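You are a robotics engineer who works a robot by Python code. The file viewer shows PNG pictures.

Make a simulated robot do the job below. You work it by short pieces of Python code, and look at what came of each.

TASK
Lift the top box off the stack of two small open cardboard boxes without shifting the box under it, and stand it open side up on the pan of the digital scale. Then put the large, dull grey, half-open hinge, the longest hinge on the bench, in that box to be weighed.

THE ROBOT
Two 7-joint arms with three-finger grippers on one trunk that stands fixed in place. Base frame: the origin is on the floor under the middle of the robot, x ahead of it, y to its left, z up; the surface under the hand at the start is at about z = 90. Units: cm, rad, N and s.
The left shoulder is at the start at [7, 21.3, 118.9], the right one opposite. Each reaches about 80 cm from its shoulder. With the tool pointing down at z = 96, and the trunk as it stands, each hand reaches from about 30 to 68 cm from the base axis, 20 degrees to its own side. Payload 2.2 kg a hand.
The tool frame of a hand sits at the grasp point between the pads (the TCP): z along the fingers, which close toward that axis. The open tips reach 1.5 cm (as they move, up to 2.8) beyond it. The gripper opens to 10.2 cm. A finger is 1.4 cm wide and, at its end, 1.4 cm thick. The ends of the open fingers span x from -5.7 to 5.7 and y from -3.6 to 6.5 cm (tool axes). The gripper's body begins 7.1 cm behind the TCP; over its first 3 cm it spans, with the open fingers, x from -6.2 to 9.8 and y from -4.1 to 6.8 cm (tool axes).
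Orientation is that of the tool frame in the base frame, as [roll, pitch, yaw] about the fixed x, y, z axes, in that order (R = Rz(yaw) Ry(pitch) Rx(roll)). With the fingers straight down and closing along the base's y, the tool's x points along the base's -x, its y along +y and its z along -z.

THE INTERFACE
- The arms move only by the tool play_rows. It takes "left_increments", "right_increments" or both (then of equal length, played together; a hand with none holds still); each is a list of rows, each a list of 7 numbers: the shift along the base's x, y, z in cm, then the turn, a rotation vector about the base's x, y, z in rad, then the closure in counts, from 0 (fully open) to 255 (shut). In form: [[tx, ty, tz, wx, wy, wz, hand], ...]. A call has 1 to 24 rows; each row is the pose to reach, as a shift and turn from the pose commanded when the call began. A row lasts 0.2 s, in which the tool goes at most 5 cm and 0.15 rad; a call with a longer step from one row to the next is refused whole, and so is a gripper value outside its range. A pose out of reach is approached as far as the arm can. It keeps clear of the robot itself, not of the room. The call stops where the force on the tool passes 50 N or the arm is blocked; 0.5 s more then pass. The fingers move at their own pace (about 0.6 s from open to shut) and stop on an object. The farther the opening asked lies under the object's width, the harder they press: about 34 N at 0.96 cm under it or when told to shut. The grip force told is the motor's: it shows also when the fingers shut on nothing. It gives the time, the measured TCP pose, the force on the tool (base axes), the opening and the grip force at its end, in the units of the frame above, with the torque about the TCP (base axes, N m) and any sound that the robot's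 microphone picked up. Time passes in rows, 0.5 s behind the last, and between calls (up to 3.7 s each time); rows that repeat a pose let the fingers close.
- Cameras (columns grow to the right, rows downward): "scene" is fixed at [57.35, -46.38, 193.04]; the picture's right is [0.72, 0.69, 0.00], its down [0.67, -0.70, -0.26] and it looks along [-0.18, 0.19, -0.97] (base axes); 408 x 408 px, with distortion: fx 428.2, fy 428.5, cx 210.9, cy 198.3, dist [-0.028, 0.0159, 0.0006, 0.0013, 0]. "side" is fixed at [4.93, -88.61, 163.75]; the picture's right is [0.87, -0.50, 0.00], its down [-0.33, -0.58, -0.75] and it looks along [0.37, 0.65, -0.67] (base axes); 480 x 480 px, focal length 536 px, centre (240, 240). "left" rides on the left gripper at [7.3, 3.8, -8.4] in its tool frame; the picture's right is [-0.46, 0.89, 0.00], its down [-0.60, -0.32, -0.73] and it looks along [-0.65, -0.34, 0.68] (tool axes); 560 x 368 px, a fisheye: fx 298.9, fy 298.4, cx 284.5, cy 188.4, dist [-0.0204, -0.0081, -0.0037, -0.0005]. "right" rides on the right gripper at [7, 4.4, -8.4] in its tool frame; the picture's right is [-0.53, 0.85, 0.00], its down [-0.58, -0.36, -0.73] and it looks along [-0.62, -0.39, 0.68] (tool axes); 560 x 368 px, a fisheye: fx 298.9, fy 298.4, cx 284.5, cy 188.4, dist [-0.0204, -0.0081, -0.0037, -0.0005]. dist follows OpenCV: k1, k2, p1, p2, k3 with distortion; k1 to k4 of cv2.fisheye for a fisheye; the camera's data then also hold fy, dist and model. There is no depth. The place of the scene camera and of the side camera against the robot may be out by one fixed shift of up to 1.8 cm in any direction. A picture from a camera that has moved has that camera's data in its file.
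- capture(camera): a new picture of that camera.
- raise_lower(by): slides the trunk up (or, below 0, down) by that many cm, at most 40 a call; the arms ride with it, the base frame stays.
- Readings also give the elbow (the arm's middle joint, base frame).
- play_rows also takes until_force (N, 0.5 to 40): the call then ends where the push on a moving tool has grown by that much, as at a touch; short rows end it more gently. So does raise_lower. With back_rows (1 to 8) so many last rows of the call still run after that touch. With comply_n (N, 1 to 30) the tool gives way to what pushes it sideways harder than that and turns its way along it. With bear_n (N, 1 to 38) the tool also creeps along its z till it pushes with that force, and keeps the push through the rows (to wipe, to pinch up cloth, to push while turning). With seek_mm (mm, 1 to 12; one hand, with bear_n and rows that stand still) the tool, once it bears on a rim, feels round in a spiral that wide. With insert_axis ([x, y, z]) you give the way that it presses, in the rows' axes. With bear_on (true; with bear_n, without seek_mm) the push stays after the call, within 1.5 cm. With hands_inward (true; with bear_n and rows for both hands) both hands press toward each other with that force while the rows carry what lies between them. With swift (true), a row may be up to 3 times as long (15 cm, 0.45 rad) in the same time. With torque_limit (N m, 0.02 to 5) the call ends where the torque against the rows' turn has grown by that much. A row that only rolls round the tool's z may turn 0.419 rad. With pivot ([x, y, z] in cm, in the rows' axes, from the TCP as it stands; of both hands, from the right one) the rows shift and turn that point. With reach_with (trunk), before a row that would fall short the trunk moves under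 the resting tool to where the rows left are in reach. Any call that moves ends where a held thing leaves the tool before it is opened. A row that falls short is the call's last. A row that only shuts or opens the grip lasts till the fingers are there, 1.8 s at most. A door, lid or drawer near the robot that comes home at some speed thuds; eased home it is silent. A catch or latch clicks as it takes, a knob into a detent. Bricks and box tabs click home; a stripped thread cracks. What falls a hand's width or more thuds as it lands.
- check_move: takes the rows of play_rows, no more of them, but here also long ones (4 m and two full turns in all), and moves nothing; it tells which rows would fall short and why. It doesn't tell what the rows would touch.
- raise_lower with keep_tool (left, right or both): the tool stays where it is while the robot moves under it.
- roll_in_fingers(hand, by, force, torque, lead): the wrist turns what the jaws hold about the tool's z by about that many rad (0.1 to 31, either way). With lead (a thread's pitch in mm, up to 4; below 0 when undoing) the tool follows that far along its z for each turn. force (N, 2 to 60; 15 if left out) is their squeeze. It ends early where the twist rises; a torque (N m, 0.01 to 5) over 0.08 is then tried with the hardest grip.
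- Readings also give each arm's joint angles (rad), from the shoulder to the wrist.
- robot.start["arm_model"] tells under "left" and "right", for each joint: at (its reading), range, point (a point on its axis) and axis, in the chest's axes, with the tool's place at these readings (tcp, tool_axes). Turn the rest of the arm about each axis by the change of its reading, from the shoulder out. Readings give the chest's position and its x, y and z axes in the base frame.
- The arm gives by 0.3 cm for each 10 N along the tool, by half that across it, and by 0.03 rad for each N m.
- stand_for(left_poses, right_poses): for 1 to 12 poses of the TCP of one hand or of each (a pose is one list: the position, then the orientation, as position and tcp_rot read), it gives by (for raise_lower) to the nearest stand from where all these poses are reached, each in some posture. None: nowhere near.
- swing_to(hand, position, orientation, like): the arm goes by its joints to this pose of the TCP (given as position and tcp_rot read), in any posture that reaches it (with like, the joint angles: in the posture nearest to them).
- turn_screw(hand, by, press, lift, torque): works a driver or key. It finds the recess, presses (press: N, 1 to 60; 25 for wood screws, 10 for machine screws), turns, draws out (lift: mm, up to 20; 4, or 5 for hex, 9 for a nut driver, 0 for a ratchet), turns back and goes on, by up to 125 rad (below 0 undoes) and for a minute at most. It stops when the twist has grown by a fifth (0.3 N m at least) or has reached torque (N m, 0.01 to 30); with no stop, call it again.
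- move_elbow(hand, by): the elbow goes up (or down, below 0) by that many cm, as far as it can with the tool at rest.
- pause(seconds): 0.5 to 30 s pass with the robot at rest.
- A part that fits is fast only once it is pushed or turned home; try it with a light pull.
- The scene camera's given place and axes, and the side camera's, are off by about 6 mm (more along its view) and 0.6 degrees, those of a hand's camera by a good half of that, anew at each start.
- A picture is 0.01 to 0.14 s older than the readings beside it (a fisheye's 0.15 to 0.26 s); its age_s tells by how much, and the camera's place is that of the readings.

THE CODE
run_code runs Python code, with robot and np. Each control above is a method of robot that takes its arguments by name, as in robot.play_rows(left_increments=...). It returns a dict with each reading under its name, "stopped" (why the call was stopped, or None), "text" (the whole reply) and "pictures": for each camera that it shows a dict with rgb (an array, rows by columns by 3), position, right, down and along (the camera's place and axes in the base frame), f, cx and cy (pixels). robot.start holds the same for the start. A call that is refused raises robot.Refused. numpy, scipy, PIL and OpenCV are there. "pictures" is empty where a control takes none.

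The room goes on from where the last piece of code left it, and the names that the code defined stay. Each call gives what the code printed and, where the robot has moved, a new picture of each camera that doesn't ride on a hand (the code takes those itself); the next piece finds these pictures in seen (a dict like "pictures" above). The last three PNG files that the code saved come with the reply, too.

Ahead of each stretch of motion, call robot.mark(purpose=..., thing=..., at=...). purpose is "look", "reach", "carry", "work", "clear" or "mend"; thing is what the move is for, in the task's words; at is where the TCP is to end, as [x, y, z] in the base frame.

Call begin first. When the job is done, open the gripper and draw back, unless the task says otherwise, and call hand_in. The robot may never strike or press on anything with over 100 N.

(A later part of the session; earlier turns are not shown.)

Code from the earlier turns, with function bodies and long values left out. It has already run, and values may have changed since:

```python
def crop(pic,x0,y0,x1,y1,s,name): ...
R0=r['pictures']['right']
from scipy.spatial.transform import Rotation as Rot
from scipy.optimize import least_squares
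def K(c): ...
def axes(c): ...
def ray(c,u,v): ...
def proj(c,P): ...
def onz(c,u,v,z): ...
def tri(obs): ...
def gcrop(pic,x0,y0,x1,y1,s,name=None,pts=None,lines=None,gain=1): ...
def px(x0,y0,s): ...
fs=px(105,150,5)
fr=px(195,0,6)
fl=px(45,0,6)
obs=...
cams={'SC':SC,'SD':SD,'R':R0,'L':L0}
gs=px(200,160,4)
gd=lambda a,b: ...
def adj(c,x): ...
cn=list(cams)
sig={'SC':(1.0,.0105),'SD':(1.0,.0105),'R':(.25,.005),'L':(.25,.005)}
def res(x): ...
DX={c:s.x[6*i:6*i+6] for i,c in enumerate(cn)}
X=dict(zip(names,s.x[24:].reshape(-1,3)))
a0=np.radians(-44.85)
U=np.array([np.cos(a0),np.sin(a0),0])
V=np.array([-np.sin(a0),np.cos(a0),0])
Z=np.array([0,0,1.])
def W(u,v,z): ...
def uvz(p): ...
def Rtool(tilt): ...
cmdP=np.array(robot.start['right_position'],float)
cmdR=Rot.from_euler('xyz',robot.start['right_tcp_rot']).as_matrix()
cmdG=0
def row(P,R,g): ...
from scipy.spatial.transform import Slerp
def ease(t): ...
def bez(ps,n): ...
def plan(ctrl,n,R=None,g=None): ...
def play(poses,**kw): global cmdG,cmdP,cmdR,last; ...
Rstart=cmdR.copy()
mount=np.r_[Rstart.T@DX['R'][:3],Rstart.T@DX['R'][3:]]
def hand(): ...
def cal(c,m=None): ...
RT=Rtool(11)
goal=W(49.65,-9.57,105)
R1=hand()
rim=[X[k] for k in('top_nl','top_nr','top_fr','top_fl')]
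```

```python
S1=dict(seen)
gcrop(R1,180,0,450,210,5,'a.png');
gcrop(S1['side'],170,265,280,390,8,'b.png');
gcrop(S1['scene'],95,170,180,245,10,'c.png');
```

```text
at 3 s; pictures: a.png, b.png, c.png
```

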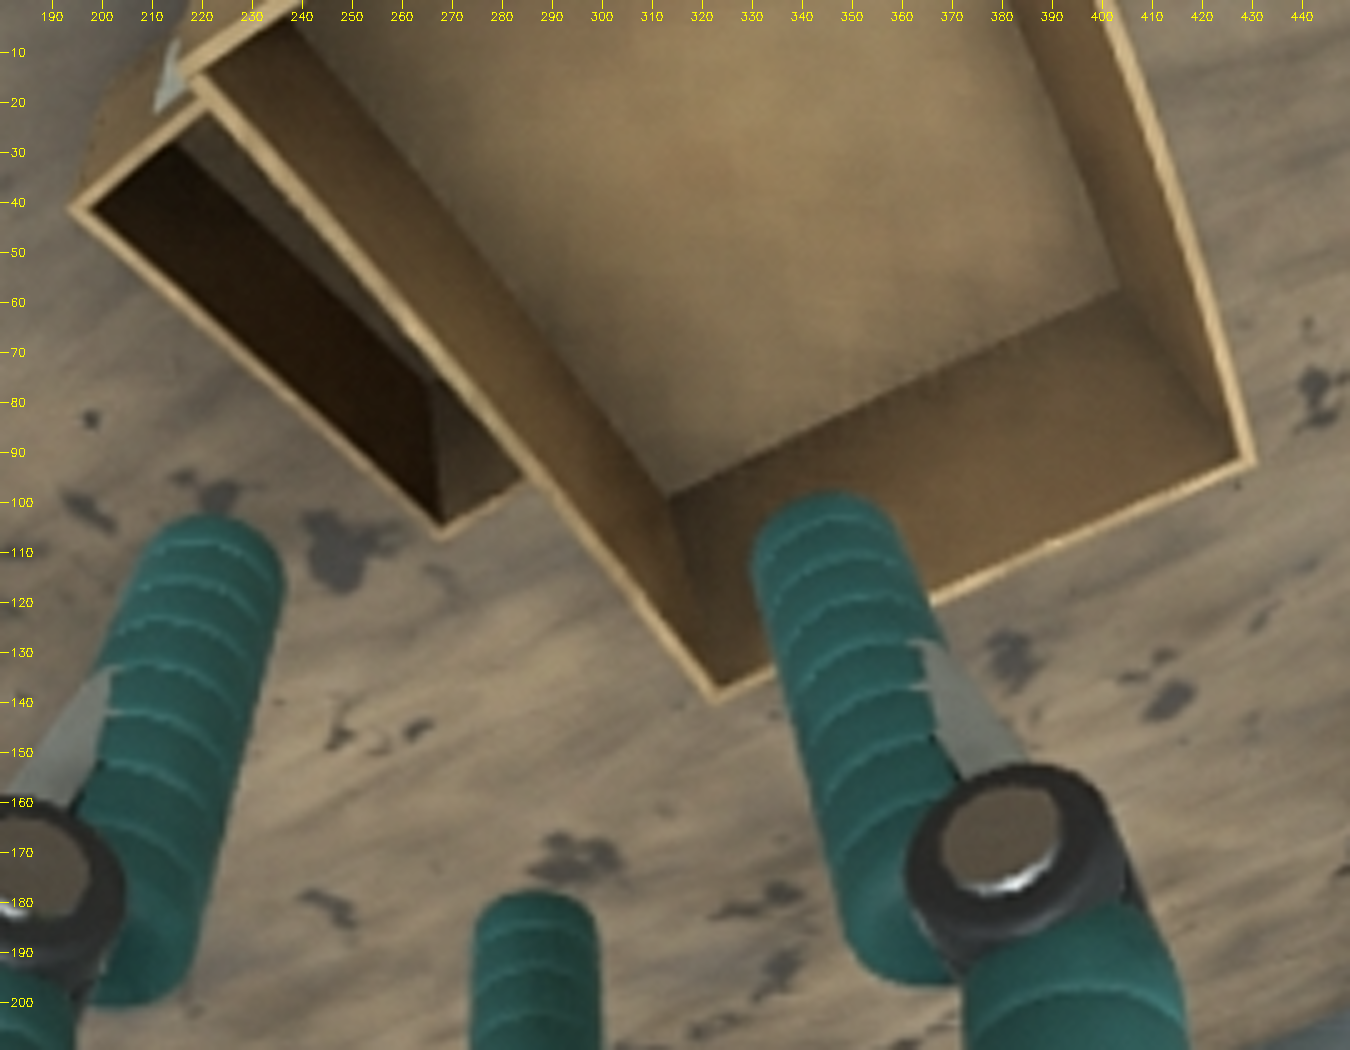

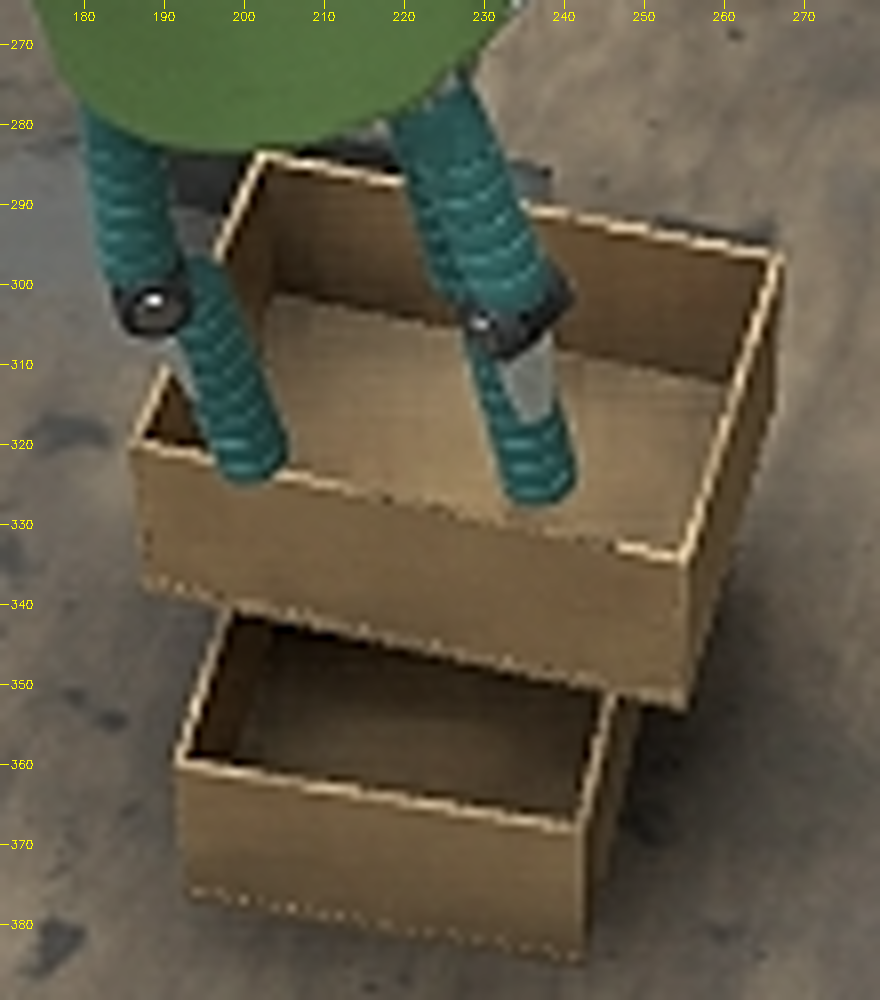

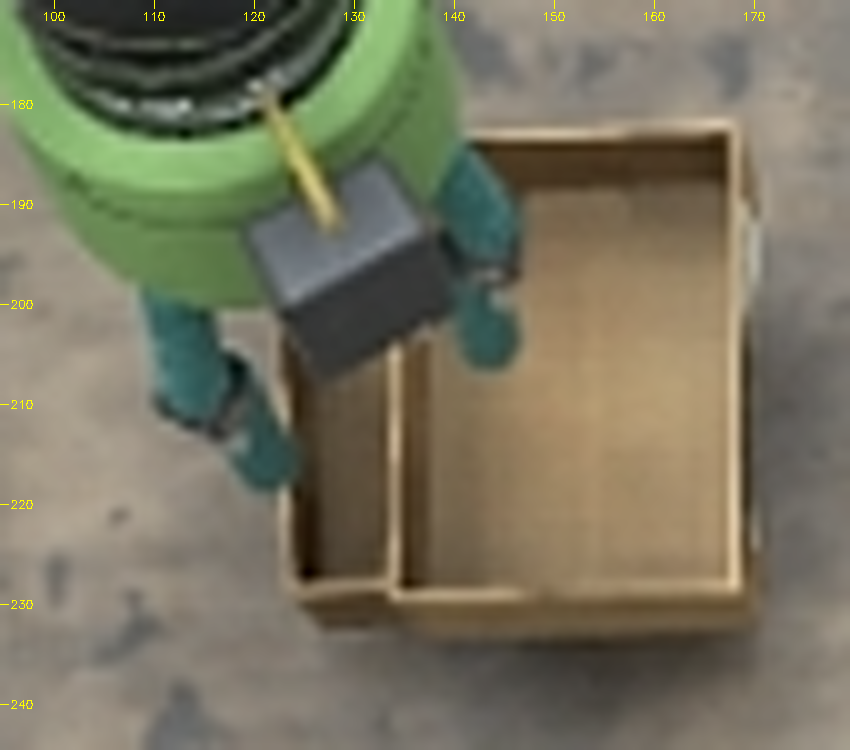

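```python
f1=px(180,0,5);f2=px(170,265,8);f3=px(95,170,10);ff=px(0,0,2)
obs['top_nl']['R1']=f1(191,72);obs['top_fl']['R1']=f1(716,694);obs['top_fr']['R1']=f1(1247,459)
obs['bot_nl']['R1']=f1(80,209);obs['bot_fl']['R1']=f1(442,533);obs['tare']['R1']=ff(1022,162);obs['logo']['R1']=ff(1060,297)
obs['floor_fl']={'R1':f1(667,497)};obs['floor_fr']={'R1':f1(1121,289)}
cams['R1']=R1
names=[k for k in obs if len(obs[k])>1]
tips={90:{'R1':f1(826,552),'SC':f3(489,343)},-30:{'R1':f1(214,572),'SD':f2(251,454)},210:{'R1':f1(537,922),'SD':f2(540,474),'SC':f3(266,462)}}
def mk(x):
    cs={c:adj(cams[c],x[6*i:6*i+6]) for i,c in enumerate(cn) if c!='R'}
    for c in cams:
        if c[0]=='R': cs[c]=cal(cams[c],x[12:18])
    return cs
def res(x):
    cs=mk(x);Xx=x[26:].reshape(-1,3);r=[]
    for i,c in enumerate(cn): r+=list(x[6*i:6*i+3]/sig[c][0])+list(x[6*i+3:6*i+6]/sig[c][1])
    for c in cs:
        idx=[j for j,k in enumerate(names) if c in obs[k]]
        r+=list(((proj(cs[c],Xx[idx])-np.array([obs[names[j]][c] for j in idx]))/(.4 if len(c)==1 or c[0]=='S' else .7)).ravel())
    for a,o in tips.items():
        p=R1['Pt']+R1['Rt']@np.array([x[24]*np.cos(np.radians(a)),x[24]*np.sin(np.radians(a)),x[25]])
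        for c,uv in o.items(): r+=list((proj(cs[c],p)[0]-uv)/(2 if c=='R1' else .5))
    return np.array(r)
s2=least_squares(res,np.r_[np.zeros(24),3.06,2.3,np.array([X[k] for k in names]).ravel()],loss='soft_l1',f_scale=2)
print(s2.cost,s2.x[24:26],res(s2.x)[-14:]);print(np.round(s2.x[:24].reshape(4,6)*[1,1,1,57.3,57.3,57.3],2))
CA=mk(s2.x);mount=s2.x[12:18];DX={c:s2.x[6*i:6*i+6] for i,c in enumerate(cn)}
X=dict(zip(names,s2.x[26:].reshape(-1,3)))
for k in names: print(k,uvz(X[k]),max(np.abs(proj(CA[c],X[k])[0]-uv).max() for c,uv in obs[k].items()).round(2))
zr=X['top_fl'][2]
for n,uv in [('nl out',(173,73)),('nl in',(207,71)),('fl out',(714,705)),('fl in',(718,684)),('fr out',(1256,463)),('fr in',(1238,455))]: print(n,uvz(onz(CA['R1'],*f1(*uv),zr)))
for k in('floor_fl','floor_fr'): print(k,uvz(onz(CA['R1'],*obs[k]['R1'],zr-4.25)))
```

```text
43.61769073976177 [3.19 2.82] [ 0.13 -0.2   1.21  0.08 -0.04 -0.27  0.63 -0.66 -0.16  0.43 -0.25  0.03
  1.18  0.31]
[[ 0.92 -0.26  1.15 -0.19 -0.01 -0.44]
 [ 0.74  0.45 -0.93 -0.05 -0.04  0.28]
 [ 0.39  0.08 -0.24 -0.02 -0.05 -0.21]
 [ 0.48  0.36  0.1  -0.07 -0.32  0.14]]
top_nl [44.51 -9.1  98.71] 0.74
top_nr [44.41 -1.25 98.69] 0.21
top_fr [55.34 -1.27 98.7 ] 0.83
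top_fl [55.29 -9.11 98.71] 0.35
bot_nl [ 46.4  -12.86  94.22] 0.28
bot_fl [ 54.21 -12.34  94.16] 0.57
h2_a [41.34 14.18 89.82] 0.22
h2_b [43.92 21.31 89.99] 0.7
h2_c [48.39 19.79 89.82] 0.32
h2_d [45.81 12.57 89.73] 0.42
H_flat_far [48.04  8.03 89.7 ] 0.12
H_hole_far [46.81  6.81 89.87] 0.29
H_hole_mid [43.03  6.81 90.01] 0.04
H_hole_near [39.36  6.8  89.9 ] 0.06
H_up_far [48.09  4.68 93.11] 0.13
stain [52.41  6.12 89.59] 0.16
h3_a [47.58 21.72 89.89] 0.28
h3_b [45.56 29.1  89.82] 0.46
h3_c [50.2  30.4  89.79] 0.35
h3_d [52.21 22.97 89.93] 0.42
h4_a [40.2  31.47 89.83] 0.62
h4_b [40.66 39.04 89.92] 0.4
h4_c [45.47 38.82 89.85] 0.44
h4_d [45.03 31.2  89.79] 0.71
tare [66.44 11.38 91.63] 1.01
dot [73.82 21.82 91.46] 0.24
logo [84.16 16.99 91.6 ] 0.34
brushhole [42.68 49.84 91.17] 0.27
st2 [63.7  29.7  89.71] 0.24
st3 [42.98 26.15 89.67] 0.48
d1 [65.2  13.81 91.6 ] 0.15
d2 [65.17 20.01 91.49] 0.32
d3 [67.64 20.06 91.62] 0.25
d4 [67.62 13.91 91.71] 0.39
nl out [44.44 -9.22 98.71]
nl in [44.62 -8.96 98.71]
fl out [55.48 -9.23 98.71]
fl in [55.14 -9.   98.71]
fr out [55.44 -1.22 98.71]
fr in [55.17 -1.44 98.71]
floor_fl [55.4  -9.09 94.46]
floor_fr [55.44 -1.39 94.46]
at 3 s; pictures: none, as the robot has not moved
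```

```python
def res2(x): return np.r_[res(x),(x[24]-3.065)/.03,(x[25]-2.35)/.12]
s3=least_squares(res2,s2.x,loss='soft_l1',f_scale=2)
print(s3.cost,s3.x[24:26],res(s3.x)[-14:]);print(np.round(s3.x[:24].reshape(4,6)*[1,1,1,57.3,57.3,57.3],2))
CA=mk(s3.x);mount=s3.x[12:18];DX={c:s3.x[6*i:6*i+6] for i,c in enumerate(cn)}
X=dict(zip(names,s3.x[26:].reshape(-1,3)))
for k in names:
    if k[0]!='h': print(k,uvz(X[k]),max(np.abs(proj(CA[c],X[k])[0]-uv).max() for c,uv in obs[k].items()).round(2))
zr=X['top_fl'][2]
for n,uv in [('nl out',(173,73)),('nl in',(207,71)),('fl out',(714,705)),('fl in',(718,684)),('fr out',(1256,463)),('fr in',(1238,455))]: print(n,uvz(onz(CA['R1'],*f1(*uv),zr)))
```

```text
47.71448949508159 [3.11 2.45] [-0.54  0.21  0.47  0.16  0.4   0.15  1.37 -0.65 -0.24  0.3  -0.99 -0.23
  1.36 -0.1 ]
[[ 0.7  -0.3   0.97 -0.12 -0.01 -0.48]
 [ 0.89  0.71 -0.96  0.04  0.02  0.24]
 [ 0.3   0.05 -0.52 -0.1   0.08 -0.16]
 [ 0.51  0.23  0.28 -0.08 -0.24  0.08]]
top_nl [44.47 -9.08 99.11] 0.78
top_nr [44.37 -1.26 99.08] 0.24
top_fr [55.24 -1.3  99.08] 1.15
top_fl [55.19 -9.09 99.08] 0.31
bot_nl [ 46.34 -12.81  94.64] 0.28
bot_fl [ 54.1  -12.3   94.56] 0.56
H_flat_far [47.97  7.96 90.14] 0.13
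H_hole_far [46.74  6.75 90.31] 0.29
H_hole_mid [42.98  6.76 90.46] 0.05
H_hole_near [39.34  6.74 90.35] 0.04
H_up_far [48.03  4.63 93.53] 0.13
stain [52.31  6.06 90.03] 0.17
tare [66.27 11.27 92.03] 1.15
dot [73.62 21.64 91.85] 0.22
logo [83.89 16.84 91.97] 0.33
brushhole [42.67 49.53 91.62] 0.28
st2 [63.55 29.49 90.13] 0.24
st3 [42.95 25.98 90.13] 0.49
d1 [65.04 13.7  92.01] 0.15
d2 [65.02 19.86 91.89] 0.31
d3 [67.47 19.9  92.02] 0.26
d4 [67.45 13.79 92.11] 0.42
nl out [44.42 -9.2  99.08]
nl in [44.6  -8.95 99.08]
fl out [55.35 -9.21 99.08]
fl in [55.01 -8.99 99.08]
fr out [55.33 -1.27 99.08]
fr in [55.06 -1.49 99.08]
at 3 s; pictures: none, as the robot has not moved
```

```python
goal=W(49.55,-9.45,98.9)
robot.mark(purpose='reach',thing='top box',at=list(goal))
play(plan([goal],7,RT,165))
R2=hand()
gcrop(cal(R2),0,0,560,368,2,'a.png',pts=[X[k] for k in('top_nl','top_nr','top_fr','top_fl','bot_nl','bot_fl','tare')]);
```

```text
time: 4.6
right_position: [28.5, -41.57, 98.9]
right_tcp_rot: [-3.14, 0.196, 2.361]
right_contact_force: [0.0, 0.3, 0.4]
right_torque: [0.01, -0.01, 0.04]
right_opening: 3.34
right_gripper_force: 0.1
right_joint angles: [0.686, 2.025, -0.862, 2.442, -1.637, 1.187, -1.761]
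right_elbow: [1.3, -49.26, 128.49]
right joints allow a turn about the tool's z of: [4.712, -1.222]
trunk travel left (down, up): [-72.6, 21.4]
chest position: [0.05, -0.08, 118.87]
uvz [49.52 -9.37 98.9 ] cmd [49.55 -9.45 98.9 ] rot err deg [-0.09 -0.23  0.11] stopped None
at 5 s; pictures: scene, side, a.png
```

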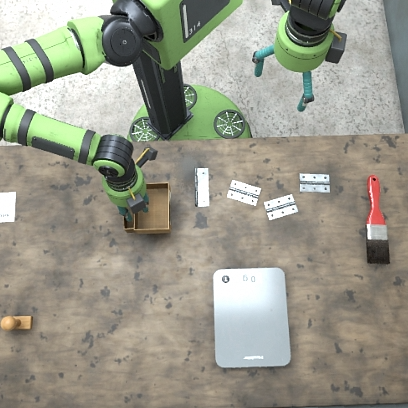

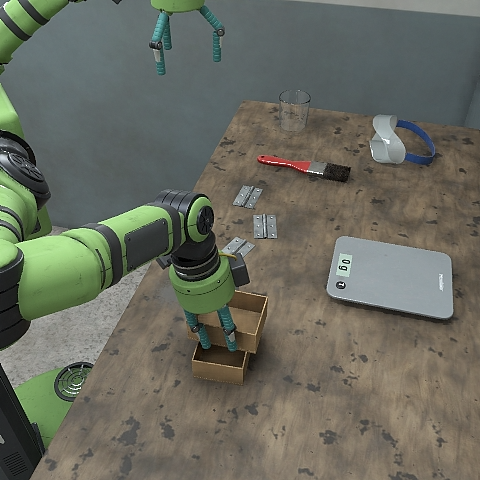

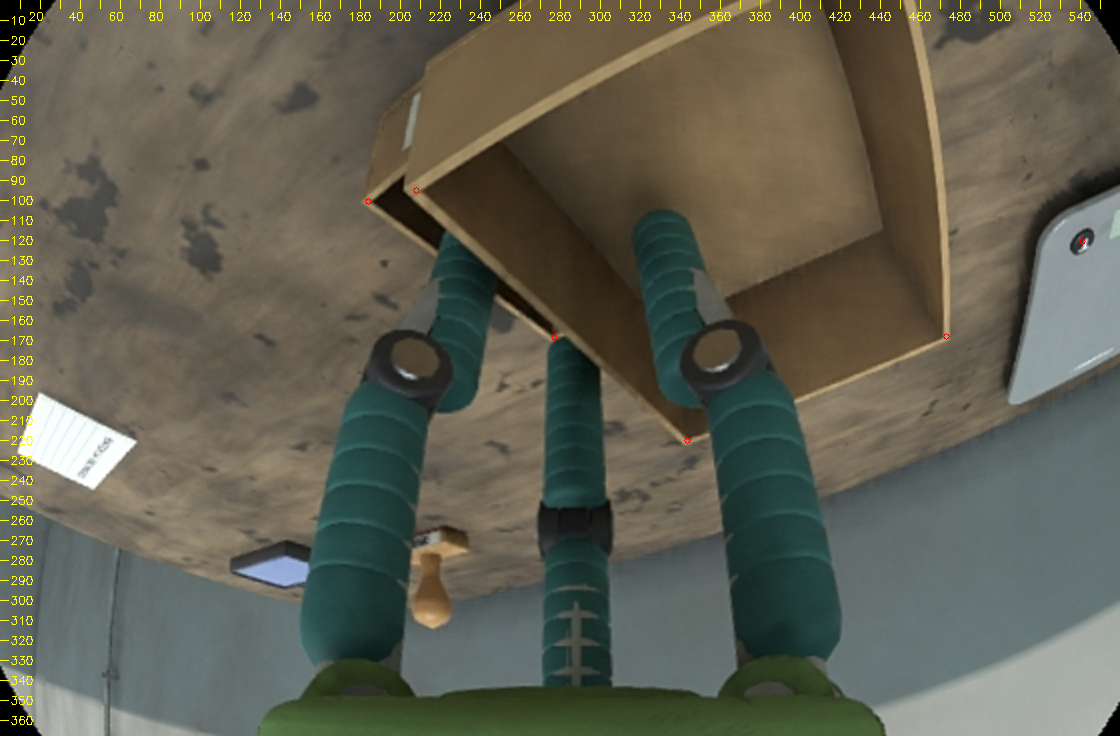

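```python
play([(cmdP,cmdR,g) for g in (185,200,212,222,232)])
R3=hand()
gcrop(cal(R3),0,0,560,368,2,'a.png',pts=[X[k] for k in('top_nl','top_nr','top_fr','top_fl','bot_nl','bot_fl','tare')]);
```

```text
time: 6.0
right_position: [28.46, -41.6, 98.89]
right_tcp_rot: [-3.14, 0.196, 2.361]
right_contact_force: [0.0, 0.4, 0.2]
right_mean force: [0.05, -0.02, 0.18]
right_torque: [0.02, 0.02, 0.0]
right_opening: 0.72
right_gripper_force: 0.3
right_joint angles: [0.686, 2.026, -0.864, 2.442, -1.637, 1.185, -1.763]
right_elbow: [1.58, -49.45, 128.81]
right joints allow a turn about the tool's z of: [4.712, -1.222]
trunk travel left (down, up): [-72.6, 21.4]
chest position: [0.05, -0.07, 118.87]
uvz [49.52 -9.42 98.89] cmd [49.55 -9.45 98.9 ] rot err deg [-0.09 -0.23  0.11] stopped None
at 6 s; pictures: scene, side, a.png
```

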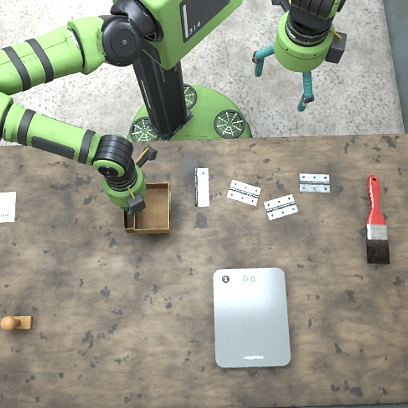

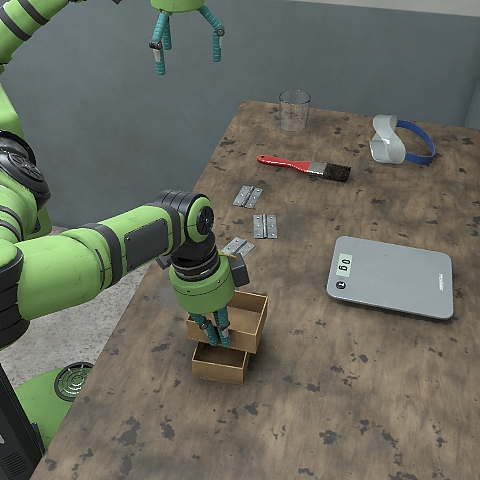

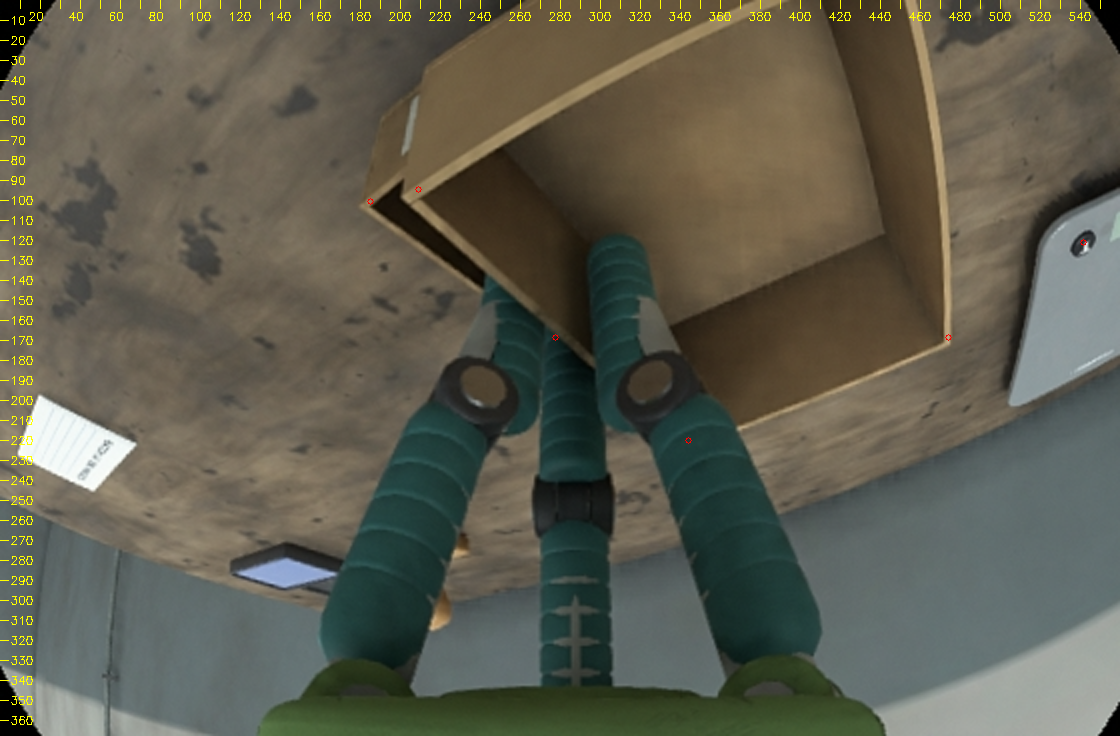

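```python
play([(cmdP,cmdR,255)])
R4=hand()
gcrop(cal(R4),0,0,560,368,2,'a.png',pts=[X[k] for k in('top_nl','top_nr','top_fr','top_fl','bot_nl','bot_fl','tare')]);
```

```text
time: 6.6
right_position: [28.47, -41.56, 98.91]
right_tcp_rot: [-3.14, 0.196, 2.361]
right_contact_force: [-0.3, 0.8, 0.8]
right_mean force: [-0.09, 0.14, 0.34]
right_torque: [-0.01, -0.03, 0.02]
right_opening: 0.32
right_gripper_force: 33.3
right_joint angles: [0.686, 2.026, -0.864, 2.442, -1.635, 1.185, -1.765]
right_elbow: [1.58, -49.45, 128.81]
right joints allow a turn about the tool's z of: [4.712, -1.222]
trunk travel left (down, up): [-72.6, 21.4]
chest position: [0.04, -0.06, 118.87]
uvz [49.49 -9.39 98.91] cmd [49.55 -9.45 98.9 ] rot err deg [-0.09 -0.23  0.11] stopped None
at 7 s; pictures: scene, side, a.png
```

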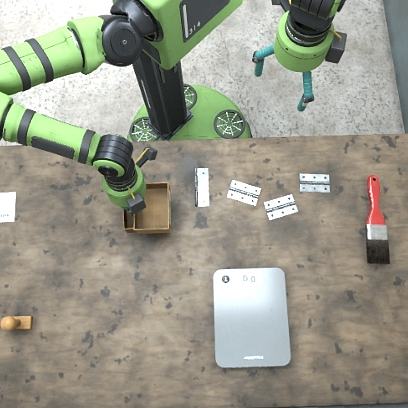

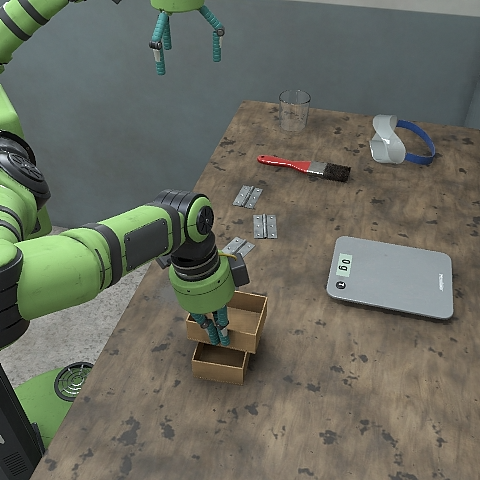

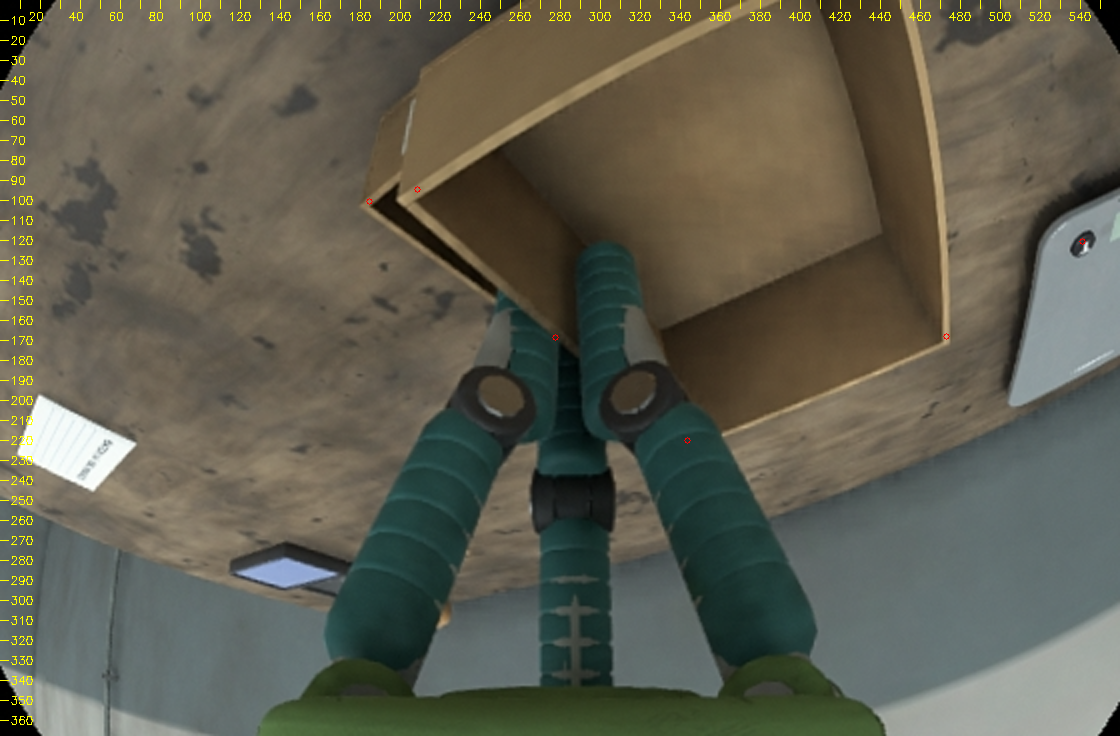

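```python
graspP=cmdP.copy()
robot.mark(purpose='carry',thing='top box',at=list(W(75.3,12.6,96.3)))
play(plan([cmdP+3.5*Z],5))
R5=hand()
d=R5['Pt']-R4['Pt']
gcrop(cal(R5),0,0,560,368,2,'a.png',pts=[X[k]+d for k in('top_nl','top_nr','top_fr','top_fl')]+[X[k] for k in('bot_nl','bot_fl','tare')]);
gcrop(adj(seen['side'],DX['SD']),170,265,280,390,6,'b.png',pts=[X[k]+d for k in('top_nl','top_nr','top_fr','top_fl')]+[X[k] for k in('bot_nl','bot_fl')]);
zs=91.97
sc=[uvz(onz(CA['SC'],*uv,zs)) for uv in [gs(52,436),gs(338,430),gs(365,825),gs(62,830)]];print(sc,np.mean(sc,0))
```

```text
time: 8.1
right_position: [28.53, -41.74, 102.39]
right_tcp_rot: [-3.138, 0.197, 2.362]
right_contact_force: [0.1, -0.4, -0.1]
right_torque: [0.01, 0.01, 0.01]
right_opening: 0.32
right_gripper_force: 33.0
right_joint angles: [0.726, 2.061, -0.763, 2.424, -1.506, 1.265, -1.82]
right_elbow: [0.33, -48.86, 129.47]
right joints allow a turn about the tool's z of: [4.887, -1.047]
trunk travel left (down, up): [-72.6, 21.4]
chest position: [0.04, -0.07, 118.87]
uvz [ 49.66  -9.47 102.39] cmd [ 49.55  -9.45 102.4 ] rot err deg [-0.2  -0.29  0.14] stopped None
[array([63.78,  8.43, 91.97]), array([63.95, 25.35, 91.97]), array([85.93, 25.25, 91.97]), array([85.67,  8.29, 91.97])] [74.83 16.83 91.97]
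at 8 s; pictures: scene, side, a.png, b.png
```

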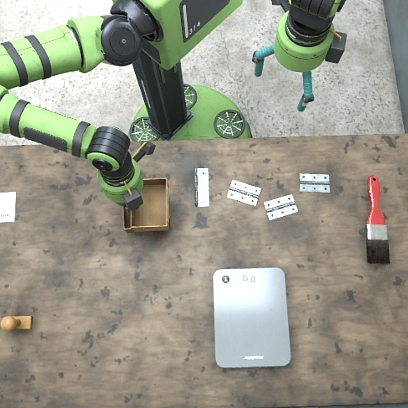

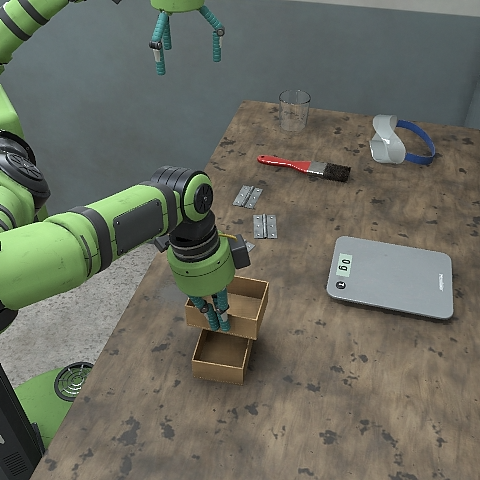

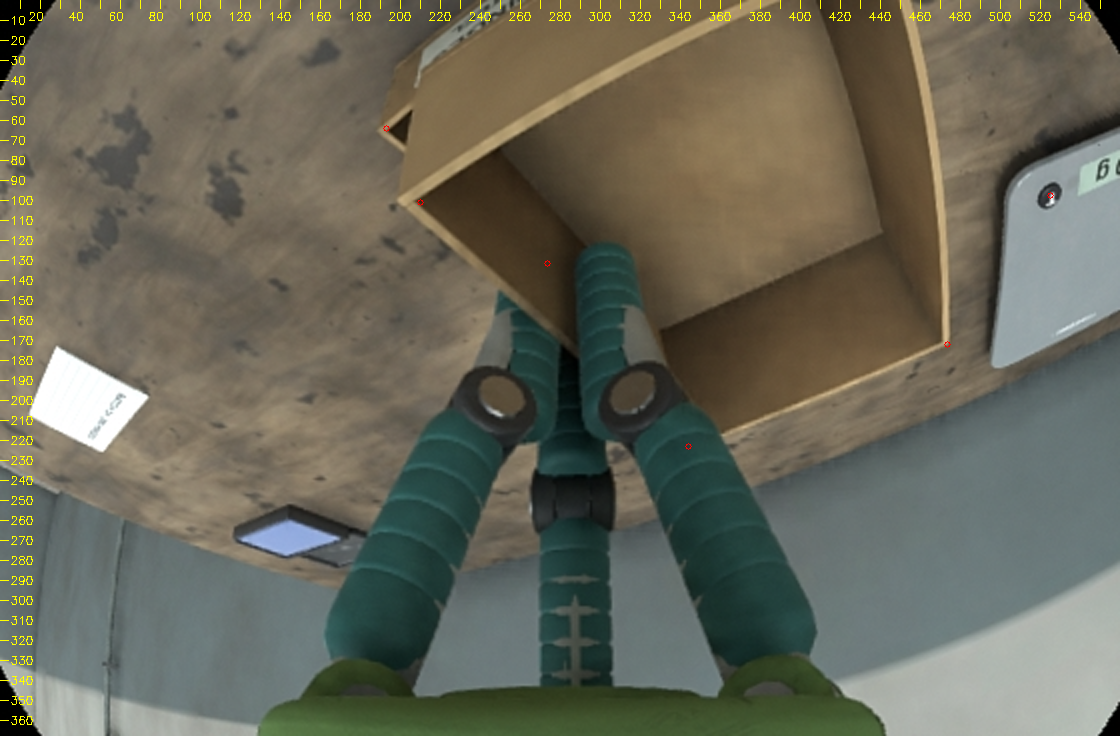

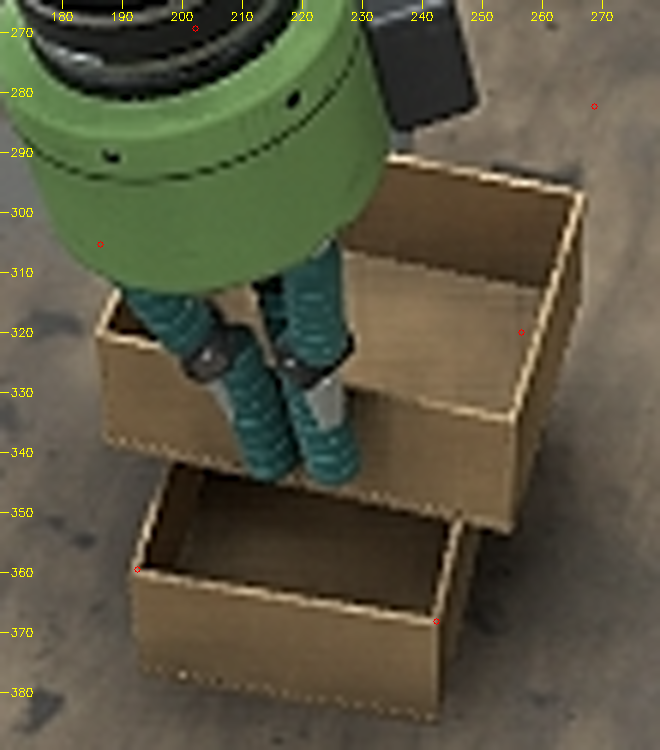

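```python
goal=W(75.1,12.68,97.3)
robot.mark(purpose='carry',thing='top box',at=list(W(75.1,12.68,96.25)))
ps=plan([cmdP+W(6,5,1),goal+W(-2,-2,6),goal],14)
print(robot.check_move(right_increments=[row(*p) for p in ps])['text'])
play(ps)
R6=hand()
def fixed(n): return adj(robot.capture(camera=n)['pictures'][n],DX['SC' if n=='scene' else 'SD'])
d=R6['Pt']-R4['Pt']
gcrop(cal(R6),0,0,560,368,2,'a.png',pts=[X[k]+d for k in('top_nl','top_nr','top_fr','top_fl')]+[X[k] for k in('tare','logo')]);
gcrop(fixed('side'),310,190,470,330,5,'b.png',pts=[X[k]+d for k in('top_nl','top_nr','top_fr','top_fl')]);
```

```text
every row is in reach
time: 11.2
right_position: [62.21, -43.81, 97.14]
right_tcp_rot: [-3.139, 0.194, 2.362]
right_contact_force: [0.2, -0.3, 0.5]
right_torque: [-0.02, 0.04, -0.02]
right_opening: 0.32
right_gripper_force: 33.8
right_joint angles: [1.323, 0.672, -0.932, 0.78, -2.196, 1.616, -2.379]
right_elbow: [31.87, -38.23, 114.13]
right joints allow a turn about the tool's z of: [5.585, -0.524]
trunk travel left (down, up): [-72.6, 21.4]
chest position: [0.05, -0.07, 118.84]
uvz [75.   12.81 97.14] cmd [75.1  12.68 97.3 ] rot err deg [-0.15 -0.12  0.15] stopped None
at 11 s; pictures: scene, side, a.png, b.png
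```

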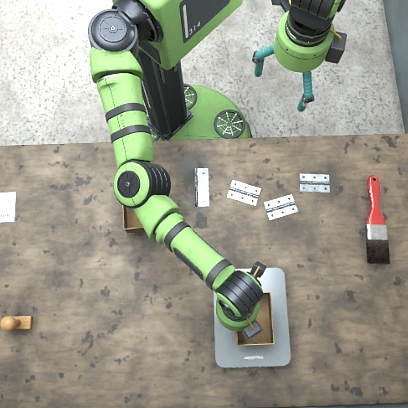

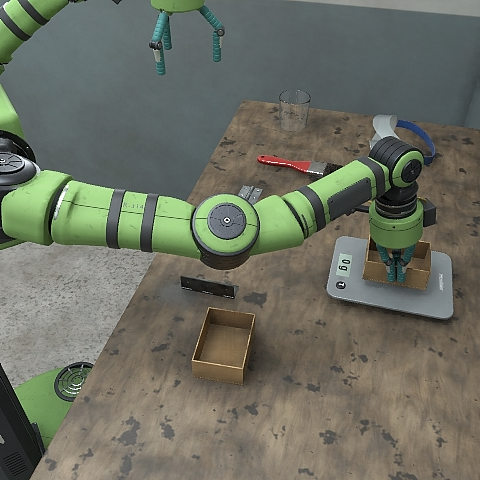

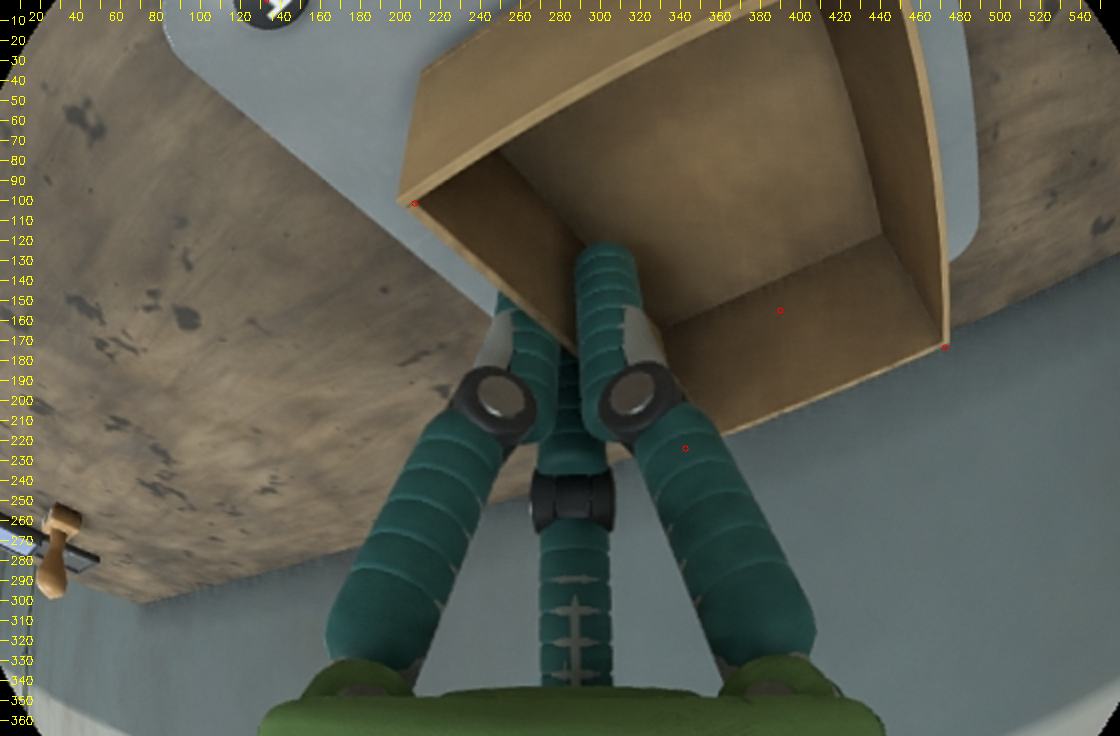

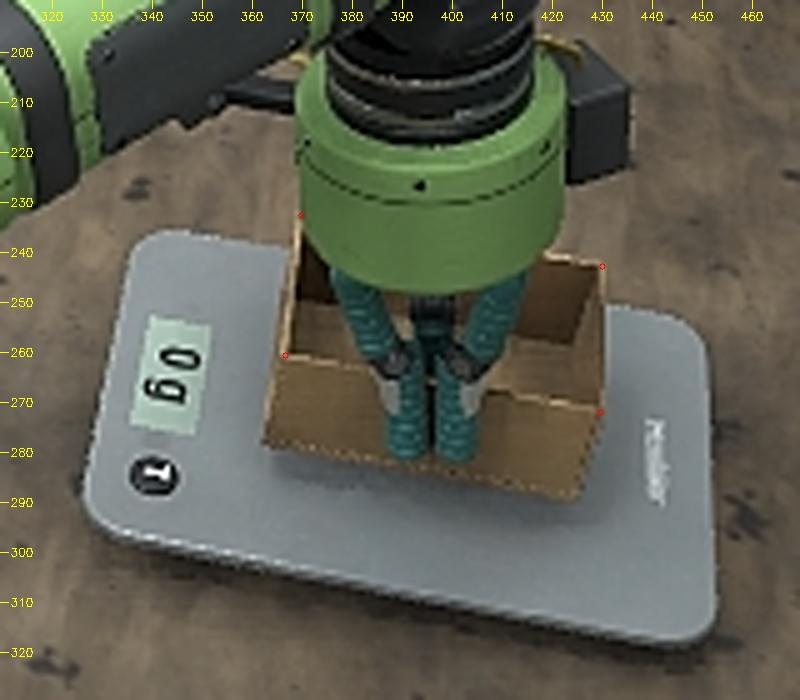

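```python
pre=cmdP.copy()
play([(cmdP-Z*h,cmdR,255) for h in (.3,.55,.7,.82,.94,1.06,1.18,1.3)],until_force=2)
sd=fixed('side')
gcrop(sd,310,190,470,330,5,'b.png');
gcrop(sd,170,262,250,312,12,'c.png',gain=1.5);SDh=sd
```

```text
time: 13.5
right_position: [62.24, -43.89, 96.2]
right_tcp_rot: [3.14, 0.196, 2.361]
right_contact_force: [1.3, 0.0, 0.2]
right_torque: [0.08, 0.0, 0.0]
right_opening: 0.32
right_gripper_force: 33.3
right_joint angles: [1.306, 0.672, -0.934, 0.775, -2.19, 1.593, -2.379]
right_elbow: [31.75, -38.22, 114.06]
right joints allow a turn about the tool's z of: [5.585, -0.524]
trunk travel left (down, up): [-72.6, 21.4]
chest position: [0.04, -0.07, 118.84]
stopped in row 8 (right hand): the force on the tool changed by as much as was asked; the commanded pose now lies on the row's line, as far along as the tool got
uvz [75.08 12.78 96.2 ] cmd [75.08 12.78 96.2 ] rot err deg [ 0.09 -0.23  0.14] stopped stopped in row 8 (right hand): the force on the tool changed by as much as was asked; the commanded pose now lies on the row's line, as far along as the tool got
at 14 s; pictures: scene, side, b.png, c.png
```

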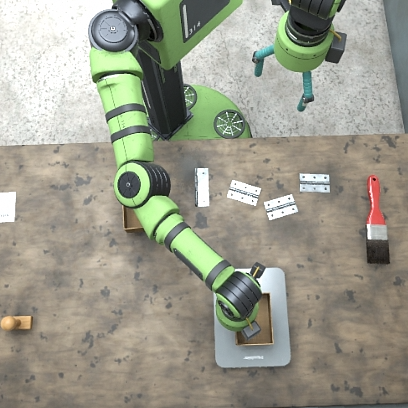

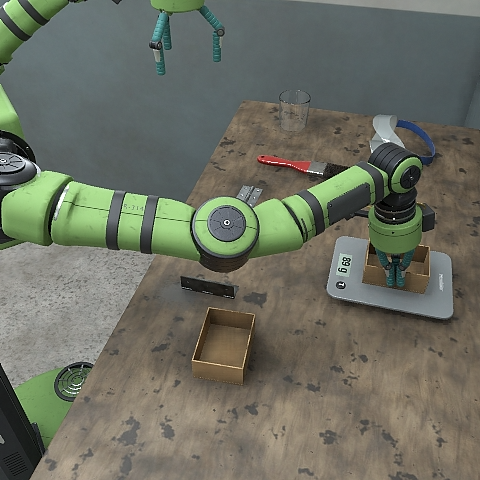

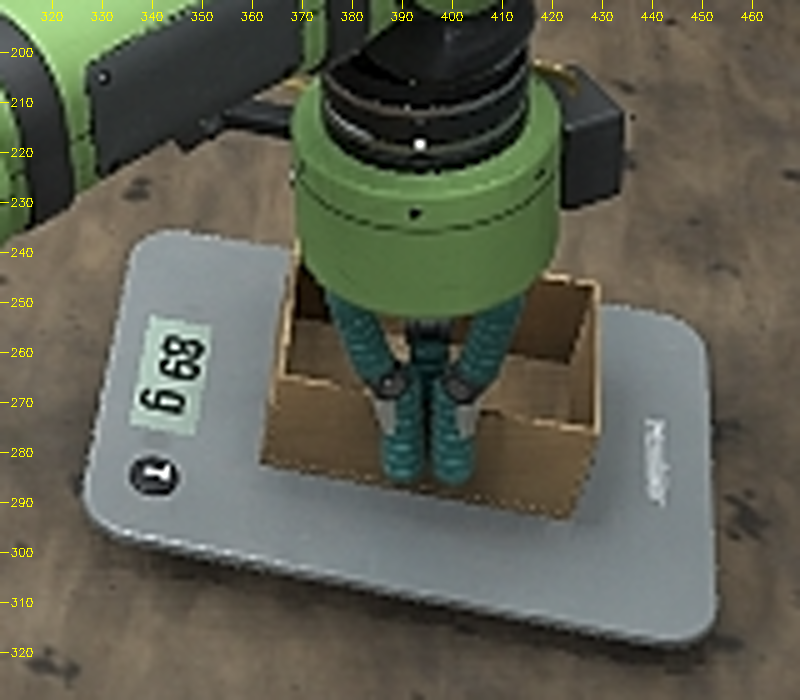

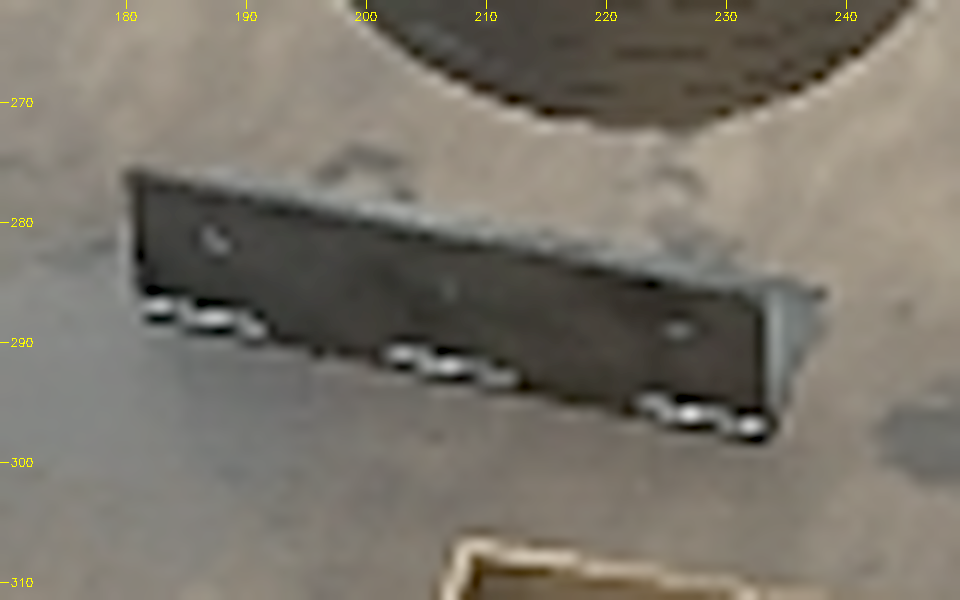

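```python
cmdP=np.array([pre[0],pre[1],96.25]);placeP=np.array(last['right_position'])
R7=hand()
goal=cmdP+5.5*Z
robot.mark(purpose='clear',thing='top box',at=list(goal))
ps=[(cmdP,cmdR,215),(cmdP,cmdR,180)]
cmdG=180
ps+=plan([goal],5,RT,160)
play(ps)
R8=hand()
d=placeP-R4['Pt']
BX=[X[k]+d for k in('top_nl','top_nr','top_fr','top_fl')]
gcrop(cal(R8),0,0,560,368,2,'a.png',pts=BX+[X[k] for k in('tare','logo')]);
gcrop(fixed('side'),310,190,470,330,5,'b.png',pts=BX);
def onv(c,u,v,vv):
    d=ray(c,u,v);return c['position']+d*(vv-c['position']@V)/(d@V)
f4=px(170,262,12)
for n,uv in [('up near',(127,175)),('up far',(765,294)),('low near',(138,315)),('low far',(772,440)),('hole n',(215,240)),('hole m',(450,288)),('hole f',(678,329))]: print(n,uvz(onv(SDh,*f4(*uv),4.6)))
for n,uv in [('up near',(450,88)),('up far',(453,275))]: print(n,uvz(onz(CA['SC'],*fs(*uv),93.5)))
for n,uv in [('flat near',(517,90)),('flat far',(521,281))]: print(n,uvz(onz(CA['SC'],*fs(*uv),90.3)))
for uv in [(594,372),(611,180),(626,3)]: print('L top',uvz(onz(CA['L'],*fl(*uv),93.5)))
for uv in [(876,364),(938,180),(998,3)]: print('R top',uvz(onz(CA['R'],*fr(*uv),93.5)))
for uv in [(850,315),(900,160),(954,3)]: print('R foot',uvz(onz(CA['R'],*fr(*uv),90.4)))
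```

```text
time: 15.8
right_position: [62.18, -43.79, 101.78]
right_tcp_rot: [3.14, 0.196, 2.359]
right_contact_force: [0.9, 0.0, 0.1]
right_torque: [-0.03, 0.05, 0.02]
right_opening: 3.43
right_gripper_force: 0.0
right_joint angles: [1.417, 0.67, -0.946, 0.764, -2.185, 1.691, -2.395]
right_elbow: [32.12, -38.27, 116.91]
right joints allow a turn about the tool's z of: [5.585, -0.524]
trunk travel left (down, up): [-72.6, 21.4]
chest position: [0.03, -0.07, 118.84]
uvz [ 74.97  12.81 101.78] cmd [ 75.1   12.68 101.75] rot err deg [ 0.09 -0.23  0.03] stopped None
up near [37.98  4.6  93.41]
up far [47.97  4.6  93.55]
low near [37.91  4.6  90.32]
low far [48.05  4.6  90.37]
hole n [39.31  4.6  92.36]
hole m [43.04  4.6  92.33]
hole f [46.61  4.6  92.42]
up near [38.87  4.73 93.5 ]
up far [48.44  4.69 93.5 ]
flat near [37.97  8.06 90.3 ]
flat far [48.04  7.97 90.3 ]
L top [48.02  4.63 93.5 ]
L top [42.43  4.64 93.5 ]
L top [37.61  4.44 93.5 ]
R top [48.03  4.7  93.5 ]
R top [43.43  4.65 93.5 ]
R top [39.16  4.61 93.5 ]
R foot [48.04  4.59 90.4 ]
R foot [43.91  4.53 90.4 ]
R foot [39.82  4.55 90.4 ]
at 16 s; pictures: scene, side, a.png, b.png
```

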